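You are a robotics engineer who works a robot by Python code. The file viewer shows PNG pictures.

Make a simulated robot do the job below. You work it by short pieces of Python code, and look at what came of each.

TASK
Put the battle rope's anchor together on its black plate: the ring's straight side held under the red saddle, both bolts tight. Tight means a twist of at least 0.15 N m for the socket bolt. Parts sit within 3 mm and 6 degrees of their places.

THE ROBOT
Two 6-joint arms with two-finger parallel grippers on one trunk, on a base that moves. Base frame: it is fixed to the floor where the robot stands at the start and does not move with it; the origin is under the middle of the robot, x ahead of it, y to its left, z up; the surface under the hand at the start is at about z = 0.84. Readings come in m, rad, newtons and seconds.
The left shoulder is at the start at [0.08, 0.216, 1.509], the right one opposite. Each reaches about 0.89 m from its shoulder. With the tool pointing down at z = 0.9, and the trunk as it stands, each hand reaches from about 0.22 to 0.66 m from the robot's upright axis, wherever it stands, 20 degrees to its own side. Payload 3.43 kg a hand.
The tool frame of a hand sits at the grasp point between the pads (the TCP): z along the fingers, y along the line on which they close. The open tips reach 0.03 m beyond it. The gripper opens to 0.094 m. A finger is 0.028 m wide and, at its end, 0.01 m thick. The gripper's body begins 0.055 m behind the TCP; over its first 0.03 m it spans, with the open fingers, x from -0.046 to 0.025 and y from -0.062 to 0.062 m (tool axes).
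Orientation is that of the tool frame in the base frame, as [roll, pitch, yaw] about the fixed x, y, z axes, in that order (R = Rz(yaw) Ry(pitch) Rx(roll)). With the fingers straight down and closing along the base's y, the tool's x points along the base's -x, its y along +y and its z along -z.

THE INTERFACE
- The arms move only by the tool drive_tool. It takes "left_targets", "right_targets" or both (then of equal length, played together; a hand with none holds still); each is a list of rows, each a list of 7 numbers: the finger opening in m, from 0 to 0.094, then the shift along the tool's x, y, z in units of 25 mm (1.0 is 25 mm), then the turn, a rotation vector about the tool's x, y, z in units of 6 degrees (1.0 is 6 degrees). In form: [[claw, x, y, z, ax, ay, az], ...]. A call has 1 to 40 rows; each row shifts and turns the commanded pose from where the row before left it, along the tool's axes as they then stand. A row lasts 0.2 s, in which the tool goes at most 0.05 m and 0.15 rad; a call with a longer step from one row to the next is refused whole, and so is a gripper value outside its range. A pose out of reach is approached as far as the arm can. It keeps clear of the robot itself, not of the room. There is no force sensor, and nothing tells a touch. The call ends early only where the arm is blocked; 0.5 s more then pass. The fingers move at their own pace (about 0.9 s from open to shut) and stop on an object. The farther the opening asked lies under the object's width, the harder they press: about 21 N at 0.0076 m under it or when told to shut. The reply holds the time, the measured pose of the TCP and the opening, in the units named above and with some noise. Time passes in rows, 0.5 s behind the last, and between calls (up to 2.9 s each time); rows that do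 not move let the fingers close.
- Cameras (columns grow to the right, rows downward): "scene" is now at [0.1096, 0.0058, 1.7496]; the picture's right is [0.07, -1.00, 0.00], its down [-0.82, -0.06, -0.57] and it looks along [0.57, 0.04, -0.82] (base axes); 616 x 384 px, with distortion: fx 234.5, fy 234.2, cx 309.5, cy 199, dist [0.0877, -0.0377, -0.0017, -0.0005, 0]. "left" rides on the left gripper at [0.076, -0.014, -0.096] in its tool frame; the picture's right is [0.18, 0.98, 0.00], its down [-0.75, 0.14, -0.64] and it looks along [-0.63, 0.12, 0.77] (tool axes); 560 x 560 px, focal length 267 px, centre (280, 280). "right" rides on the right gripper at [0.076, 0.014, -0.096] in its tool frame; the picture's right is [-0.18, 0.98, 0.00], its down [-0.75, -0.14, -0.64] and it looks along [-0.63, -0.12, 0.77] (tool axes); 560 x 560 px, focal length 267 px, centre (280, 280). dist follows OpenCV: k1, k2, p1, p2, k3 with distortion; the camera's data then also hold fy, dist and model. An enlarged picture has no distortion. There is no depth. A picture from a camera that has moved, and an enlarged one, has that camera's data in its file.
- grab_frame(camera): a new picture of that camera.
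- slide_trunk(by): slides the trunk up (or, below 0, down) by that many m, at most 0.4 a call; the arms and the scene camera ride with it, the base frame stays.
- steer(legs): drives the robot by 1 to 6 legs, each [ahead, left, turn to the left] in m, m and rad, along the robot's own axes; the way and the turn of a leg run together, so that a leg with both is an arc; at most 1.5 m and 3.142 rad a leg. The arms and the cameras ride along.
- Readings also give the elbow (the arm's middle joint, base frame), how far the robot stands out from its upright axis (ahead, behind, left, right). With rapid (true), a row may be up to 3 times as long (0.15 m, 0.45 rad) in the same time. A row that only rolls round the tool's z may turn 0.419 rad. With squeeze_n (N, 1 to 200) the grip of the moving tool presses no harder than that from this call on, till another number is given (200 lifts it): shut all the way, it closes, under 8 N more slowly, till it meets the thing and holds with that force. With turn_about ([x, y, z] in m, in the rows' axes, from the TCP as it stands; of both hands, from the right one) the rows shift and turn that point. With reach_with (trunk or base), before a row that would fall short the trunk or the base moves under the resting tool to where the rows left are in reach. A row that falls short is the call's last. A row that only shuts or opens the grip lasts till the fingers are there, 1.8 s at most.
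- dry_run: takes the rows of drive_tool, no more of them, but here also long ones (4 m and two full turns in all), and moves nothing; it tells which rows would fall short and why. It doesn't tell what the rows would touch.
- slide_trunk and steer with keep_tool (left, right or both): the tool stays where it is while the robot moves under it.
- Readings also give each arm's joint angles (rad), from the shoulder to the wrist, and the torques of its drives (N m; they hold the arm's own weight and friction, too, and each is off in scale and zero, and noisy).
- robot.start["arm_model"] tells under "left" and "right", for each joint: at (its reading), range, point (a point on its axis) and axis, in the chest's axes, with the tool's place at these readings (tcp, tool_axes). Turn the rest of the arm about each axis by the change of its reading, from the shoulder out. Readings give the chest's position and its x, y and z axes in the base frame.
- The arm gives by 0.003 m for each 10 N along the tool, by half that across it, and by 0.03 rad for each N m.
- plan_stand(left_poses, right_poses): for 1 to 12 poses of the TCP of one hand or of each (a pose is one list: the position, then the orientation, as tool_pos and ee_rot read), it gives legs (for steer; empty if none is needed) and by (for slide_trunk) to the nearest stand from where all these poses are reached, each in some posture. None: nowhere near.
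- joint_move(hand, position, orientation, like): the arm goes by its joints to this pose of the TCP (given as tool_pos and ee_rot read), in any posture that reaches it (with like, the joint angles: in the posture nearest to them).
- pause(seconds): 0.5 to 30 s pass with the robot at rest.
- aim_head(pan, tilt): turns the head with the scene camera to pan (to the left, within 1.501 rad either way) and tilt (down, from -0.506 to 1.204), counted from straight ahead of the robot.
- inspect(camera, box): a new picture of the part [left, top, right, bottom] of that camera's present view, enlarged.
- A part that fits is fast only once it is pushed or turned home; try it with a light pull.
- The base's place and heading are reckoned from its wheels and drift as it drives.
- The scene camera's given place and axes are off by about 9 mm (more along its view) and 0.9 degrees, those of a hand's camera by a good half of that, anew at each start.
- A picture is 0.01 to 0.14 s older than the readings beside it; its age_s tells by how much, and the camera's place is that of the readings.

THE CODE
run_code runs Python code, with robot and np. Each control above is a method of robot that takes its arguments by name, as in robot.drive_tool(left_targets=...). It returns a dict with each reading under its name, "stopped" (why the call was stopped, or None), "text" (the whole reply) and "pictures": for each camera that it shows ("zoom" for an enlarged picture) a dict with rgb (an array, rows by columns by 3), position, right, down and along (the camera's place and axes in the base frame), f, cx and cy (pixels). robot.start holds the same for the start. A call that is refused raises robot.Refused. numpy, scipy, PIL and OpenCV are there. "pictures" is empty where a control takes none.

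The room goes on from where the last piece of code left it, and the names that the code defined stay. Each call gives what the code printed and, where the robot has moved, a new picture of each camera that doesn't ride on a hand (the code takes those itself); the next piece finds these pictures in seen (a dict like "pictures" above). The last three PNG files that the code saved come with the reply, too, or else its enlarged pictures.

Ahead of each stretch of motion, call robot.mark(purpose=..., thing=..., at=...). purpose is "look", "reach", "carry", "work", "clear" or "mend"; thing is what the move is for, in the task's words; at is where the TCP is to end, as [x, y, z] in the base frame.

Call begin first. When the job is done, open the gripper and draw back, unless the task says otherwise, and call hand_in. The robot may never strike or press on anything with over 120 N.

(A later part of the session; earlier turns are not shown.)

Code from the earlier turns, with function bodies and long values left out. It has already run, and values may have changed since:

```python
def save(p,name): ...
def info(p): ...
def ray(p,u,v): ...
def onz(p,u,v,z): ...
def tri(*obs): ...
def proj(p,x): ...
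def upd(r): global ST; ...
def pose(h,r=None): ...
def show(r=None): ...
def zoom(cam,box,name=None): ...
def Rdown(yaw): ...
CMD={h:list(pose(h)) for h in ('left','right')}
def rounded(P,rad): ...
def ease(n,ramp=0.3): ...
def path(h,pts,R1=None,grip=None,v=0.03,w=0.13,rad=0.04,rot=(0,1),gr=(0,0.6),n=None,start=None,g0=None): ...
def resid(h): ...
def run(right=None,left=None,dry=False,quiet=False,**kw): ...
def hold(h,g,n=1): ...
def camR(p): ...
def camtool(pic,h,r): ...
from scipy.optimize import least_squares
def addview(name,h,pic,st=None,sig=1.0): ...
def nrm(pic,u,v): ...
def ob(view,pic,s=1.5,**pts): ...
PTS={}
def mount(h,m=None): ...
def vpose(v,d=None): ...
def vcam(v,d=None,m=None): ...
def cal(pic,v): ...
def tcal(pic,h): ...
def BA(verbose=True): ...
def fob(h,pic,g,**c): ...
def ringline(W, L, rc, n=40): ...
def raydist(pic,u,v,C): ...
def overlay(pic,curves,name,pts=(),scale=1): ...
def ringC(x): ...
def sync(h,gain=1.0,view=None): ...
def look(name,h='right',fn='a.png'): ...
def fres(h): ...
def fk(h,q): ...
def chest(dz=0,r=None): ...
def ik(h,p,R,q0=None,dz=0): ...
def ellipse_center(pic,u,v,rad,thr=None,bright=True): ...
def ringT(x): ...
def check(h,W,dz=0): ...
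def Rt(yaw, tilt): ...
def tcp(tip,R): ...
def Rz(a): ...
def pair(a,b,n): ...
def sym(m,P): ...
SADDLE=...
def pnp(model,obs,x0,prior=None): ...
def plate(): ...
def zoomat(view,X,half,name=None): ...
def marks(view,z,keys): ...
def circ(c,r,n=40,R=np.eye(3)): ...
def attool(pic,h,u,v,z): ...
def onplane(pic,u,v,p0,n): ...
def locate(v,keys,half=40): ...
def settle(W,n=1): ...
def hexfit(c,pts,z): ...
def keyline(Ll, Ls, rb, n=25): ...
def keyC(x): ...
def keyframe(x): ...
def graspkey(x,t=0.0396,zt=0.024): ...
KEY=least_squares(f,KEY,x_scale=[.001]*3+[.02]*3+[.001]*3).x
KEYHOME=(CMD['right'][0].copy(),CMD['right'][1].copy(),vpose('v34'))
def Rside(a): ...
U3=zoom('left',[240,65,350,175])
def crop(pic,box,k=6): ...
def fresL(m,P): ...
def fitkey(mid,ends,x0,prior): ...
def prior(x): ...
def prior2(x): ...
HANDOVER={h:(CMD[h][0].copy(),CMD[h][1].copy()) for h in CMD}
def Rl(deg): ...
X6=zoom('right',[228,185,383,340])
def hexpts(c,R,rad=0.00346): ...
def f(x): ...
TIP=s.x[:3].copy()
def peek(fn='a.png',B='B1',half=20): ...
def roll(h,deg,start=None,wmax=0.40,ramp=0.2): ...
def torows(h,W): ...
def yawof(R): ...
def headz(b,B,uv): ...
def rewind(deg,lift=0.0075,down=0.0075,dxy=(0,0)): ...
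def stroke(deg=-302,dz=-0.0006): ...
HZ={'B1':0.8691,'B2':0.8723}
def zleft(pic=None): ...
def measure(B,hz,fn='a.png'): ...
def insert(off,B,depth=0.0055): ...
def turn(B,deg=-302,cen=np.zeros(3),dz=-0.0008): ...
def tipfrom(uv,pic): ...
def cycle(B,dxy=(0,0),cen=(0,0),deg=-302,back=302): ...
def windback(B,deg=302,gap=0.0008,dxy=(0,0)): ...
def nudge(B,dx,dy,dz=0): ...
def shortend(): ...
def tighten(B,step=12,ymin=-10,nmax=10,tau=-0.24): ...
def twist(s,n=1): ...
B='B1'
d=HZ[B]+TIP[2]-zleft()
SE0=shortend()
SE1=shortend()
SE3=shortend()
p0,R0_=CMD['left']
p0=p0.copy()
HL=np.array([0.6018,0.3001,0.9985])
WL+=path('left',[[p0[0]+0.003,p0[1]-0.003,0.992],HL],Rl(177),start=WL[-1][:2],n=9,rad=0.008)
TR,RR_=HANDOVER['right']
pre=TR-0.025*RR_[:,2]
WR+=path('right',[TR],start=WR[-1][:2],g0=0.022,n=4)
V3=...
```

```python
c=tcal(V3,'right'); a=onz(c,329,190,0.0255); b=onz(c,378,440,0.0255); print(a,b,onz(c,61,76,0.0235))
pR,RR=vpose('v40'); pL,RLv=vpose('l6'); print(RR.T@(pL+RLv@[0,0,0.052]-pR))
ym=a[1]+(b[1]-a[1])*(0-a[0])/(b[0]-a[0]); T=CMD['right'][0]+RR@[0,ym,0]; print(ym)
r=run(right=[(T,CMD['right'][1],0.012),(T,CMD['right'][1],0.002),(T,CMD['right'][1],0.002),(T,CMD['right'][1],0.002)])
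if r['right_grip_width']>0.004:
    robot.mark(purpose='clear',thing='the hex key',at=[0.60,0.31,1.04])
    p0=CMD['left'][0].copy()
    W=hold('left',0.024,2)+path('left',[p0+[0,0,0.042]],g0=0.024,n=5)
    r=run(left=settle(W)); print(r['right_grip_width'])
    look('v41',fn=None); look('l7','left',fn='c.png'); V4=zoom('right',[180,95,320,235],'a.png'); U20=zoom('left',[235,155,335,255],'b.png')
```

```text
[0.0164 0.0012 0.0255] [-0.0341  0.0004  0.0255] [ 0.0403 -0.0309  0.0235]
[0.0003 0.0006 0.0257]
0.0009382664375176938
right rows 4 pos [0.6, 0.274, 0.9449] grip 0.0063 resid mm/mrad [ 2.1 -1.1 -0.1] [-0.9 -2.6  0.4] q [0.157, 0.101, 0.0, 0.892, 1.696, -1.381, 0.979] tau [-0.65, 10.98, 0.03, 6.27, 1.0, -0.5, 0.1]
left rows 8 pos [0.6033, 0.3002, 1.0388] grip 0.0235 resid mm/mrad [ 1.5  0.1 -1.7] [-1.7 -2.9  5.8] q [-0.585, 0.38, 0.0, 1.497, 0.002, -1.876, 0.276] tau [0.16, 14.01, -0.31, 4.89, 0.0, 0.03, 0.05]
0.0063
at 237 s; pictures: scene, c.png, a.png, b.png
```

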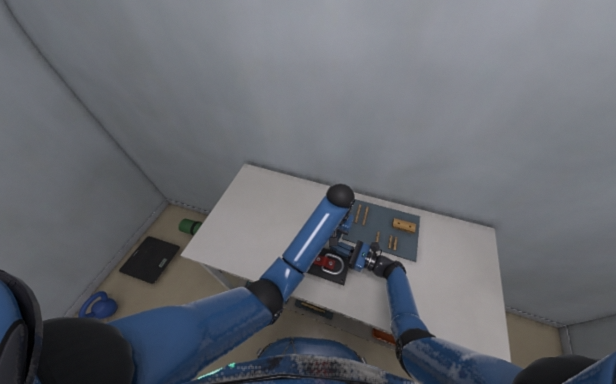

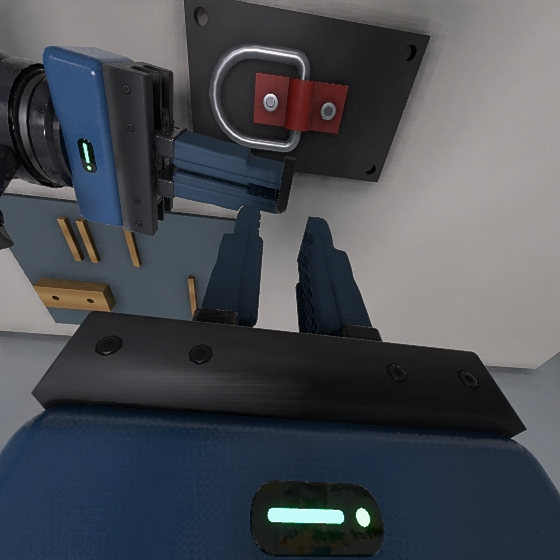

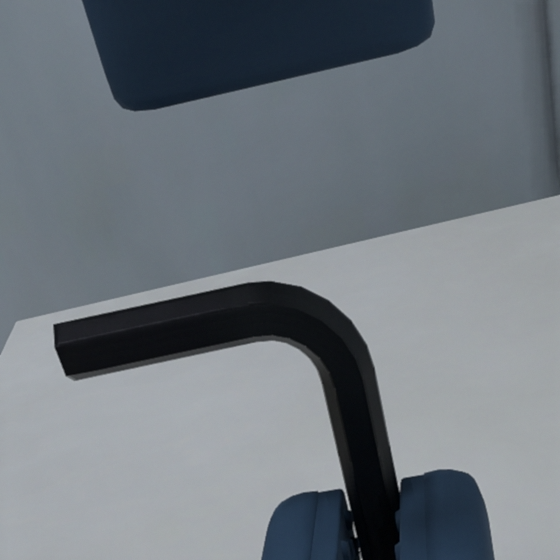

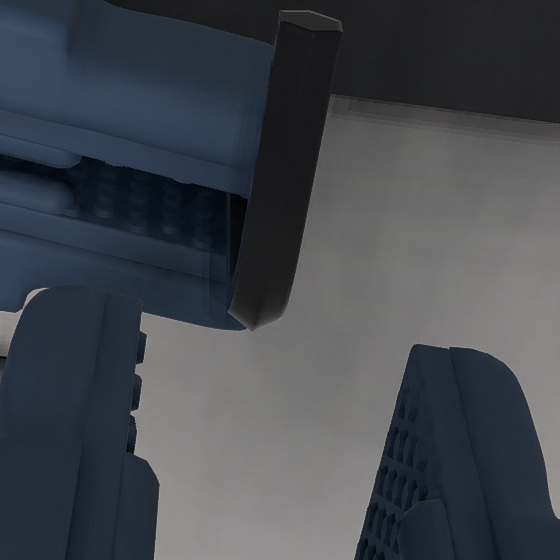

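```python
TK,RK=KEYHOME[0],KEYHOME[1]
WR=path('right',[[0.72,0.17,0.955],TK-0.03*RK[:,2],TK-0.003*RK[:,2]],RK,rad=0.03,rot=(0.0,0.75),n=24)
WL=path('left',[[0.575,0.50,1.05]],Rl(185),grip=0.094,n=12)
q=None
print(np.abs(np.array(torows('right',WR))).max(0))
for w in WR[::3]+[WR[-1]]: print(np.round(w[0]+w[1]@[-0.053,0,0.025],3),np.round(w[0]+w[1]@[0.04,-0.033,0.025],3))
d=run(right=WR,left=WL,dry=True)
if 'every row' in d['text']:
    robot.mark(purpose='carry',thing='the hex key',at=TK.tolist())
    r=run(right=settle(WR),left=WL)
    look('v42',fn=None); Q6=zoom('right',[170,130,330,290]); overlay(cal(Q6,'v42'),[keyC(KEY)],'a.png',scale=1.5)
```

```text
[0.002  0.4019 0.3701 0.4651 0.2258 1.1218 0.2792]
[0.602 0.298 0.892] [0.569 0.303 0.985]
[0.617 0.276 0.889] [0.581 0.297 0.979]
[0.644 0.236 0.89 ] [0.603 0.282 0.967]
[0.675 0.192 0.898] [0.627 0.259 0.952]
[0.707 0.153 0.913] [0.652 0.23  0.938]
[0.738 0.12  0.923] [0.677 0.198 0.918]
[0.751 0.112 0.896] [0.689 0.187 0.884]
[0.754 0.109 0.871] [0.692 0.184 0.859]
[0.755 0.108 0.866] [0.692 0.184 0.854]
every row is in reach
right rows 25 pos [0.7343, 0.1606, 0.8848] grip 0.0063 resid mm/mrad [-1.   0.2  0.3] [ 5.3 -0.9 -1.5] q [-0.035, 0.435, 0.0, 0.916, -0.12, -1.325, 1.553] tau [-1.26, 19.1, -0.63, 6.92, -0.09, 0.09, 0.08]
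left rows 25 pos [0.5738, 0.5023, 1.048] grip 0.0942 resid mm/mrad [-1.2  2.3 -2. ] [-6.5 -1.6  1.3] q [-0.152, 0.251, 0.0, 1.714, 0.005, -1.965, -0.021] tau [0.67, 12.22, -0.97, 4.29, -0.01, 0.05, -0.01]
at 242 s; pictures: scene, a.png
```

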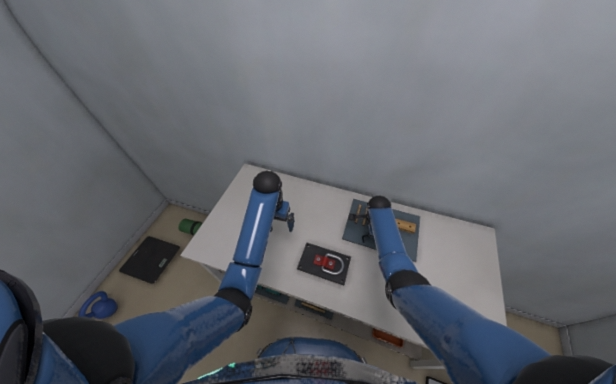

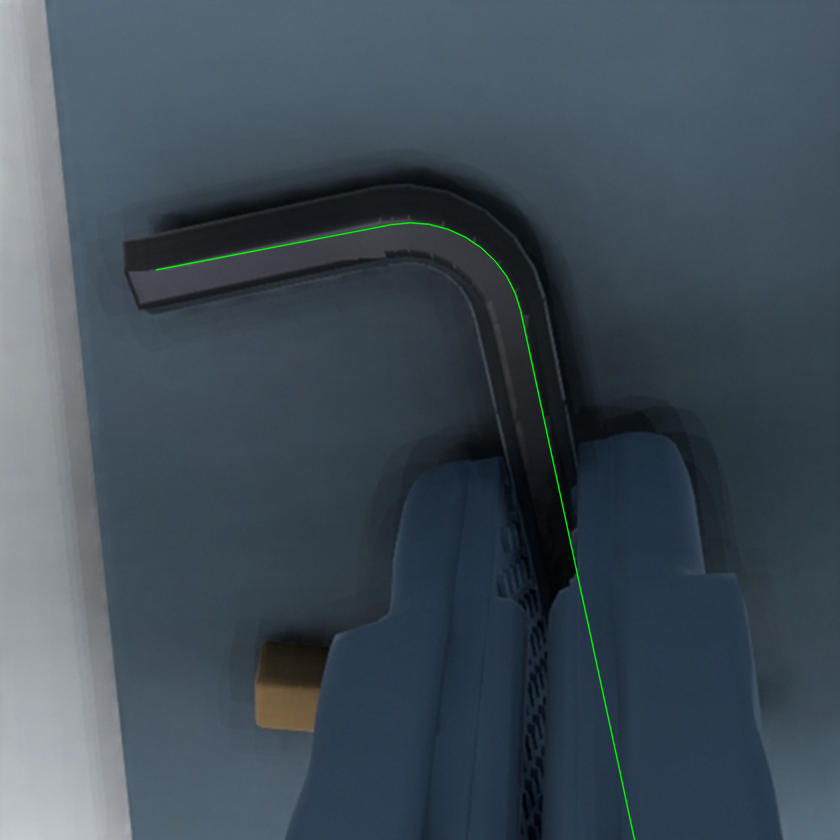

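```python
T=CMD['right'][0]+[0.0006,-0.0002,-0.0040]
r=run(right=settle(path('right',[T],n=3)))
robot.mark(purpose='clear',thing='the hex key',at=[0.68,0.08,1.02])
W=hold('right',0.013,2)
W+=path('right',[T-0.03*RK[:,2],[0.68,0.08,1.02]],g0=0.013,grip=0.094,gr=(0.25,0.9),rad=0.02)
if check('right',W)>0:
    r=run(right=settle(W,2)); show()
look('v43',fn='b.png'); look('l8','left',fn='c.png')
Zf=zoom('scene',[285,185,425,295],'a.png')
```

```text
right rows 4 pos [0.7363, 0.1594, 0.8825] grip 0.0063 resid mm/mrad [ 0.4 -0.8  2. ] [ 6.2 -0.5 -3.5] q [-0.035, 0.442, 0.0, 0.899, -0.12, -1.312, 1.555] tau [-0.54, 17.05, -0.55, 6.75, -0.38, 0.32, 0.04]
min margin (np.float64(0.157), 5, array([0.68, 0.08, 1.02])) end q [ 0.11  0.19  0.    1.71 -0.12 -1.85  1.34]
right rows 12 pos [0.6802, 0.08, 1.0212] grip 0.0939 resid mm/mrad [0.2 0.  1.2] [ 1.8 -0.   0.2] q [0.108, 0.187, 0.0, 1.709, -0.122, -1.85, 1.346] tau [-1.14, 14.37, -0.56, 6.94, -0.17, -0.02, 0.11]
t 245.6 stopped None
left [0.5752, 0.5008, 1.0475] [-3.135, 0.001, -3.053] 0.0942 q [-0.152, 0.251, 0.0, 1.714, 0.005, -1.965, -0.021] tau [0.65, 11.85, -1.32, 4.46, -0.06, 0.09, 0.0]
right [0.6802, 0.08, 1.0212] [3.12, 0.122, 1.917] 0.0939 q [0.108, 0.187, 0.0, 1.709, -0.122, -1.85, 1.346] tau [-1.14, 14.37, -0.56, 6.94, -0.17, -0.02, 0.11]
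base [0.1202, 0.2282, 0.266] chest [0.1218, 0.2242, 1.507]
at 246 s; pictures: scene, b.png, c.png, a.png
```

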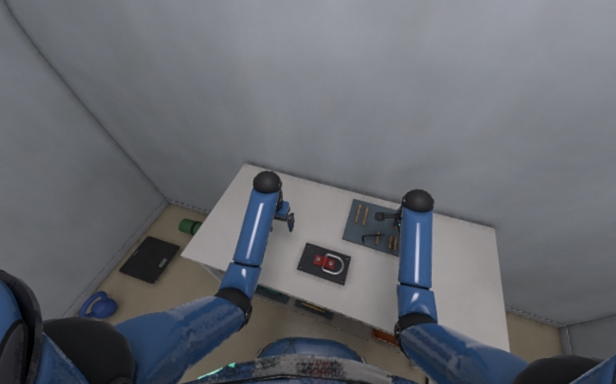

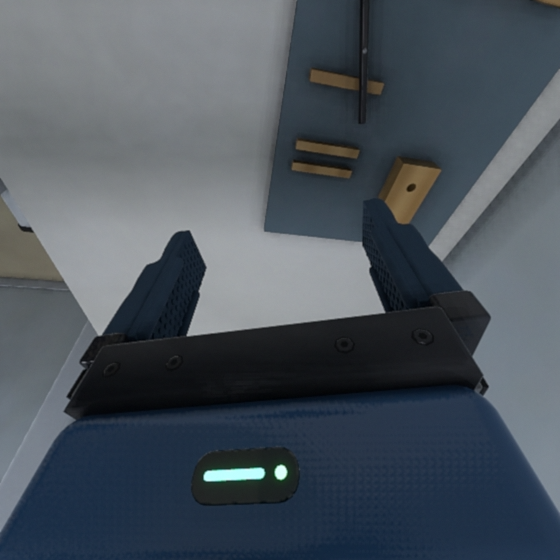

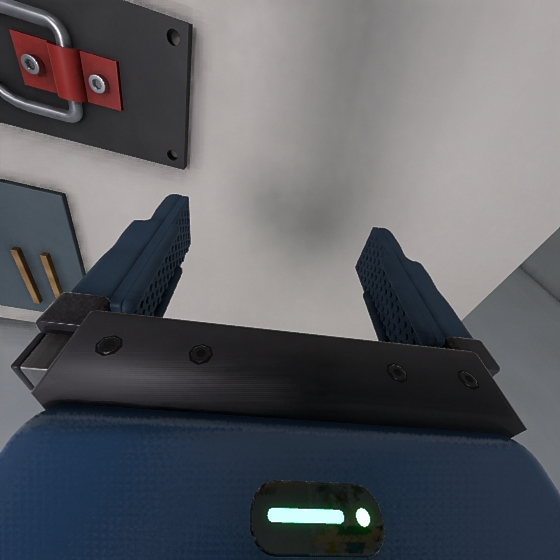

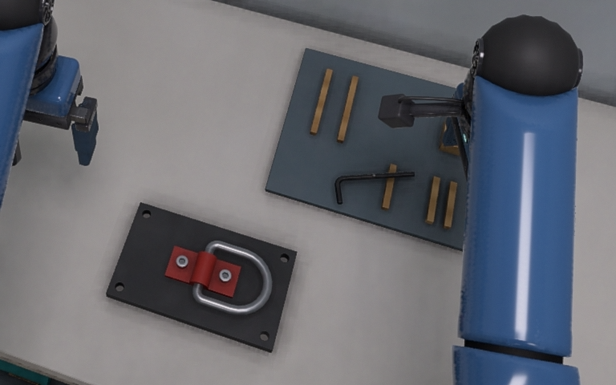

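```python
F=zoom('left',[0,0,140,140]); cF=cal(F,'l8')
mid,pyaw=plate()
Cr=ringline(0.066,0.073,0.008)@Rz(pyaw).T+mid+[0,0,0.005]
sad=np.array([SADDLE[k] for k in 'ACDBA'])@Rz(pyaw).T+mid+[0,0,0.005]
overlay(cF,[Cr,sad,circ(PTS['hL']+[0,0,0.013],0.0064),circ(PTS['hR']+[0,0,0.013],0.0064)],'a.png',scale=2)
Fk=zoom('right',[290,0,430,140]); overlay(cal(Fk,'v43'),[keyC(KEY)],'b.png')
Zs=zoom('scene',[292,238,356,290],'c.png')
```

```text
at 246 s; pictures: a.png, b.png, c.png
```

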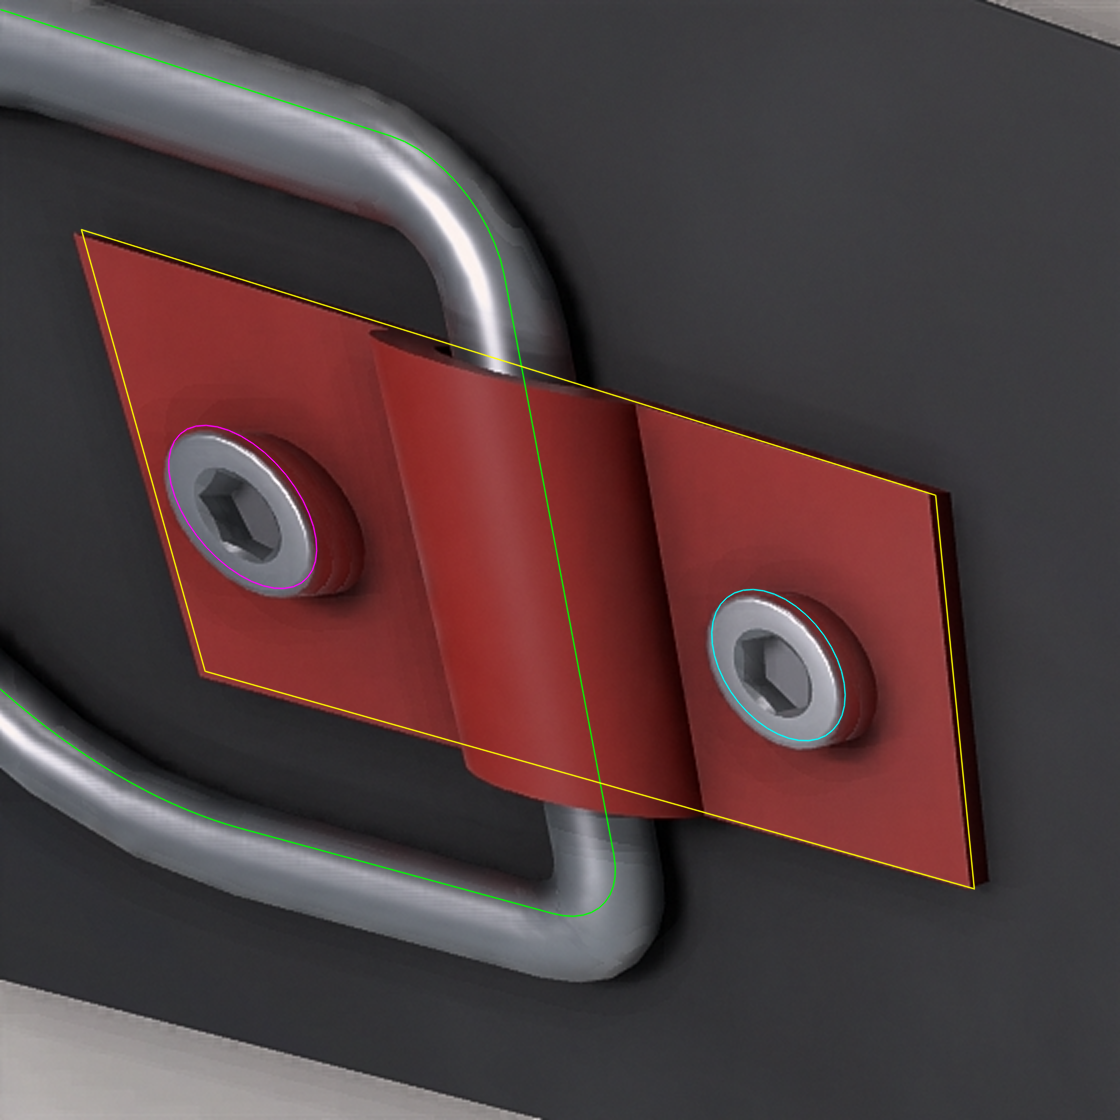

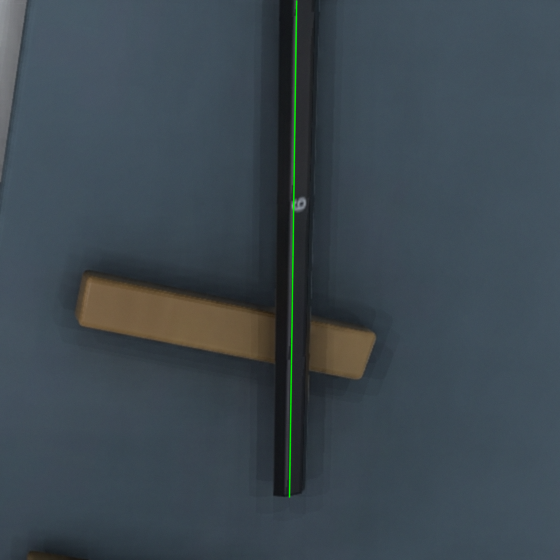

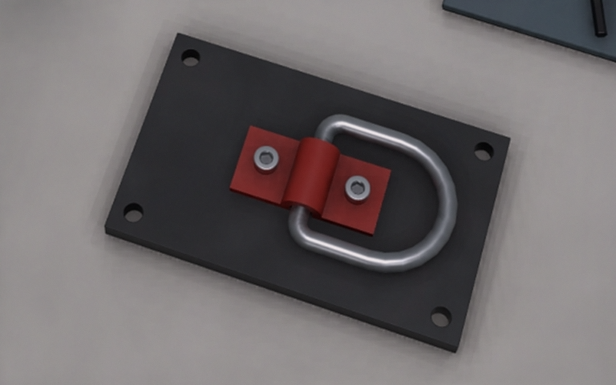

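```python
ob('l8',F,s=1.5,tB=(37,117.5),tA=(464,248),tD=(100,338),tC=(485,445))
F2_=zoom('left',[145,10,215,80]); F3_=zoom('left',[145,120,215,190])
BA(False); cF=cal(F,'l8')
sil=[(cF,[(125,24),(125,91),(60,2),(60,66),(200,424),(200,472),(130,403),(130,450),(226,165),(285,170),(275,420),(329,420)]),
     (cal(U3,'l1'),[(130,411),(130,463),(260,60),(320,60),(241,380),(295,380),(130,18)]),
     (cal(X6,'v39'),[(93,270),(128,270),(230,338),(230,379),(378,240),(343,240)])]
def f(x):
    C=ringline(0.066,0.073,0.008)@Rz(x[2]).T+[x[0],x[1],PTS['hL'][2]+0.005]
    return [(raydist(p,u,v,C)-0.005)*1000 for p,q in sil for u,v in q]
mid,pyaw=plate()
s=least_squares(f,[mid[0],mid[1],pyaw],x_scale=[.001,.001,.02],loss='soft_l1',f_scale=0.3); print(np.round(s.fun,1)); print('ring offset mm',(s.x[:2]-mid[:2])*1000,'deg',np.degrees(s.x[2]-pyaw))
print('saddle offset mm',((PTS['tA']+PTS['tB']+PTS['tC']+PTS['tD'])/4-mid)*1000)
overlay(cF,[ringline(0.066,0.073,0.008)@Rz(s.x[2]).T+[s.x[0],s.x[1],PTS['hL'][2]+0.005]],'a.png',scale=1.5)
```

```text
[ 0.1  0.   0.2 -0.7 -0.6  0.5 -0.2 -0.2 -0.3 -0.   0.2 -0.1 -1.4  0.2  0.1 -0.4 -0.1  0.  -0.1  0.6 -1.   0.5 -0.8 -0.2 -1.5]
ring offset mm [1.0841 0.0309] deg 0.09965392915975306
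saddle offset mm [-0.54    0.0304  5.2273]
at 246 s; pictures: a.png
```

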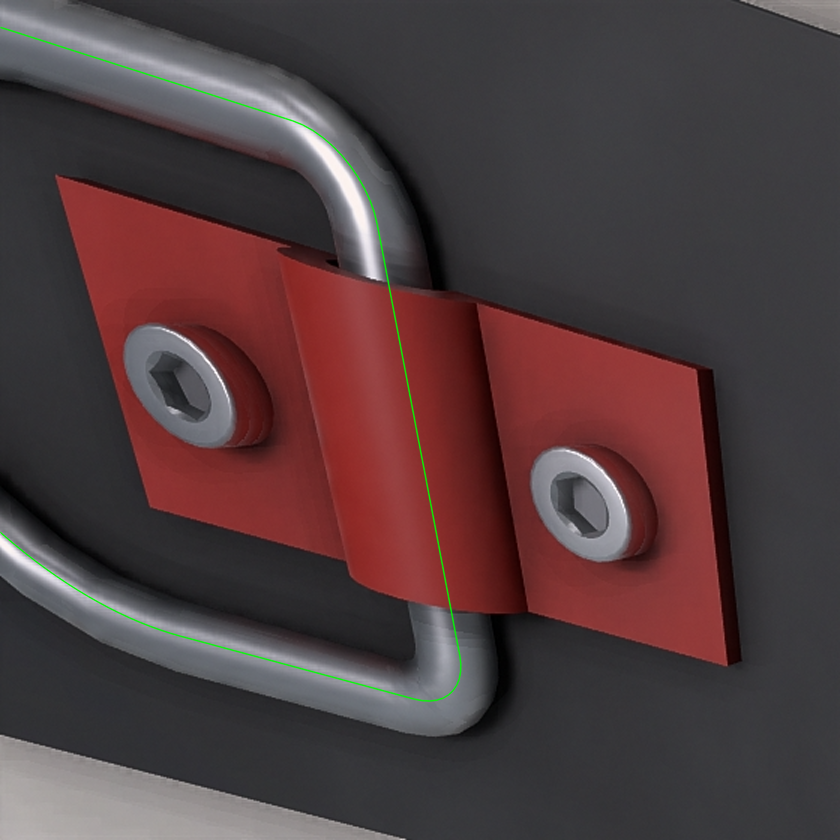

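Request:
hand_in()

```text
Handed in.
```

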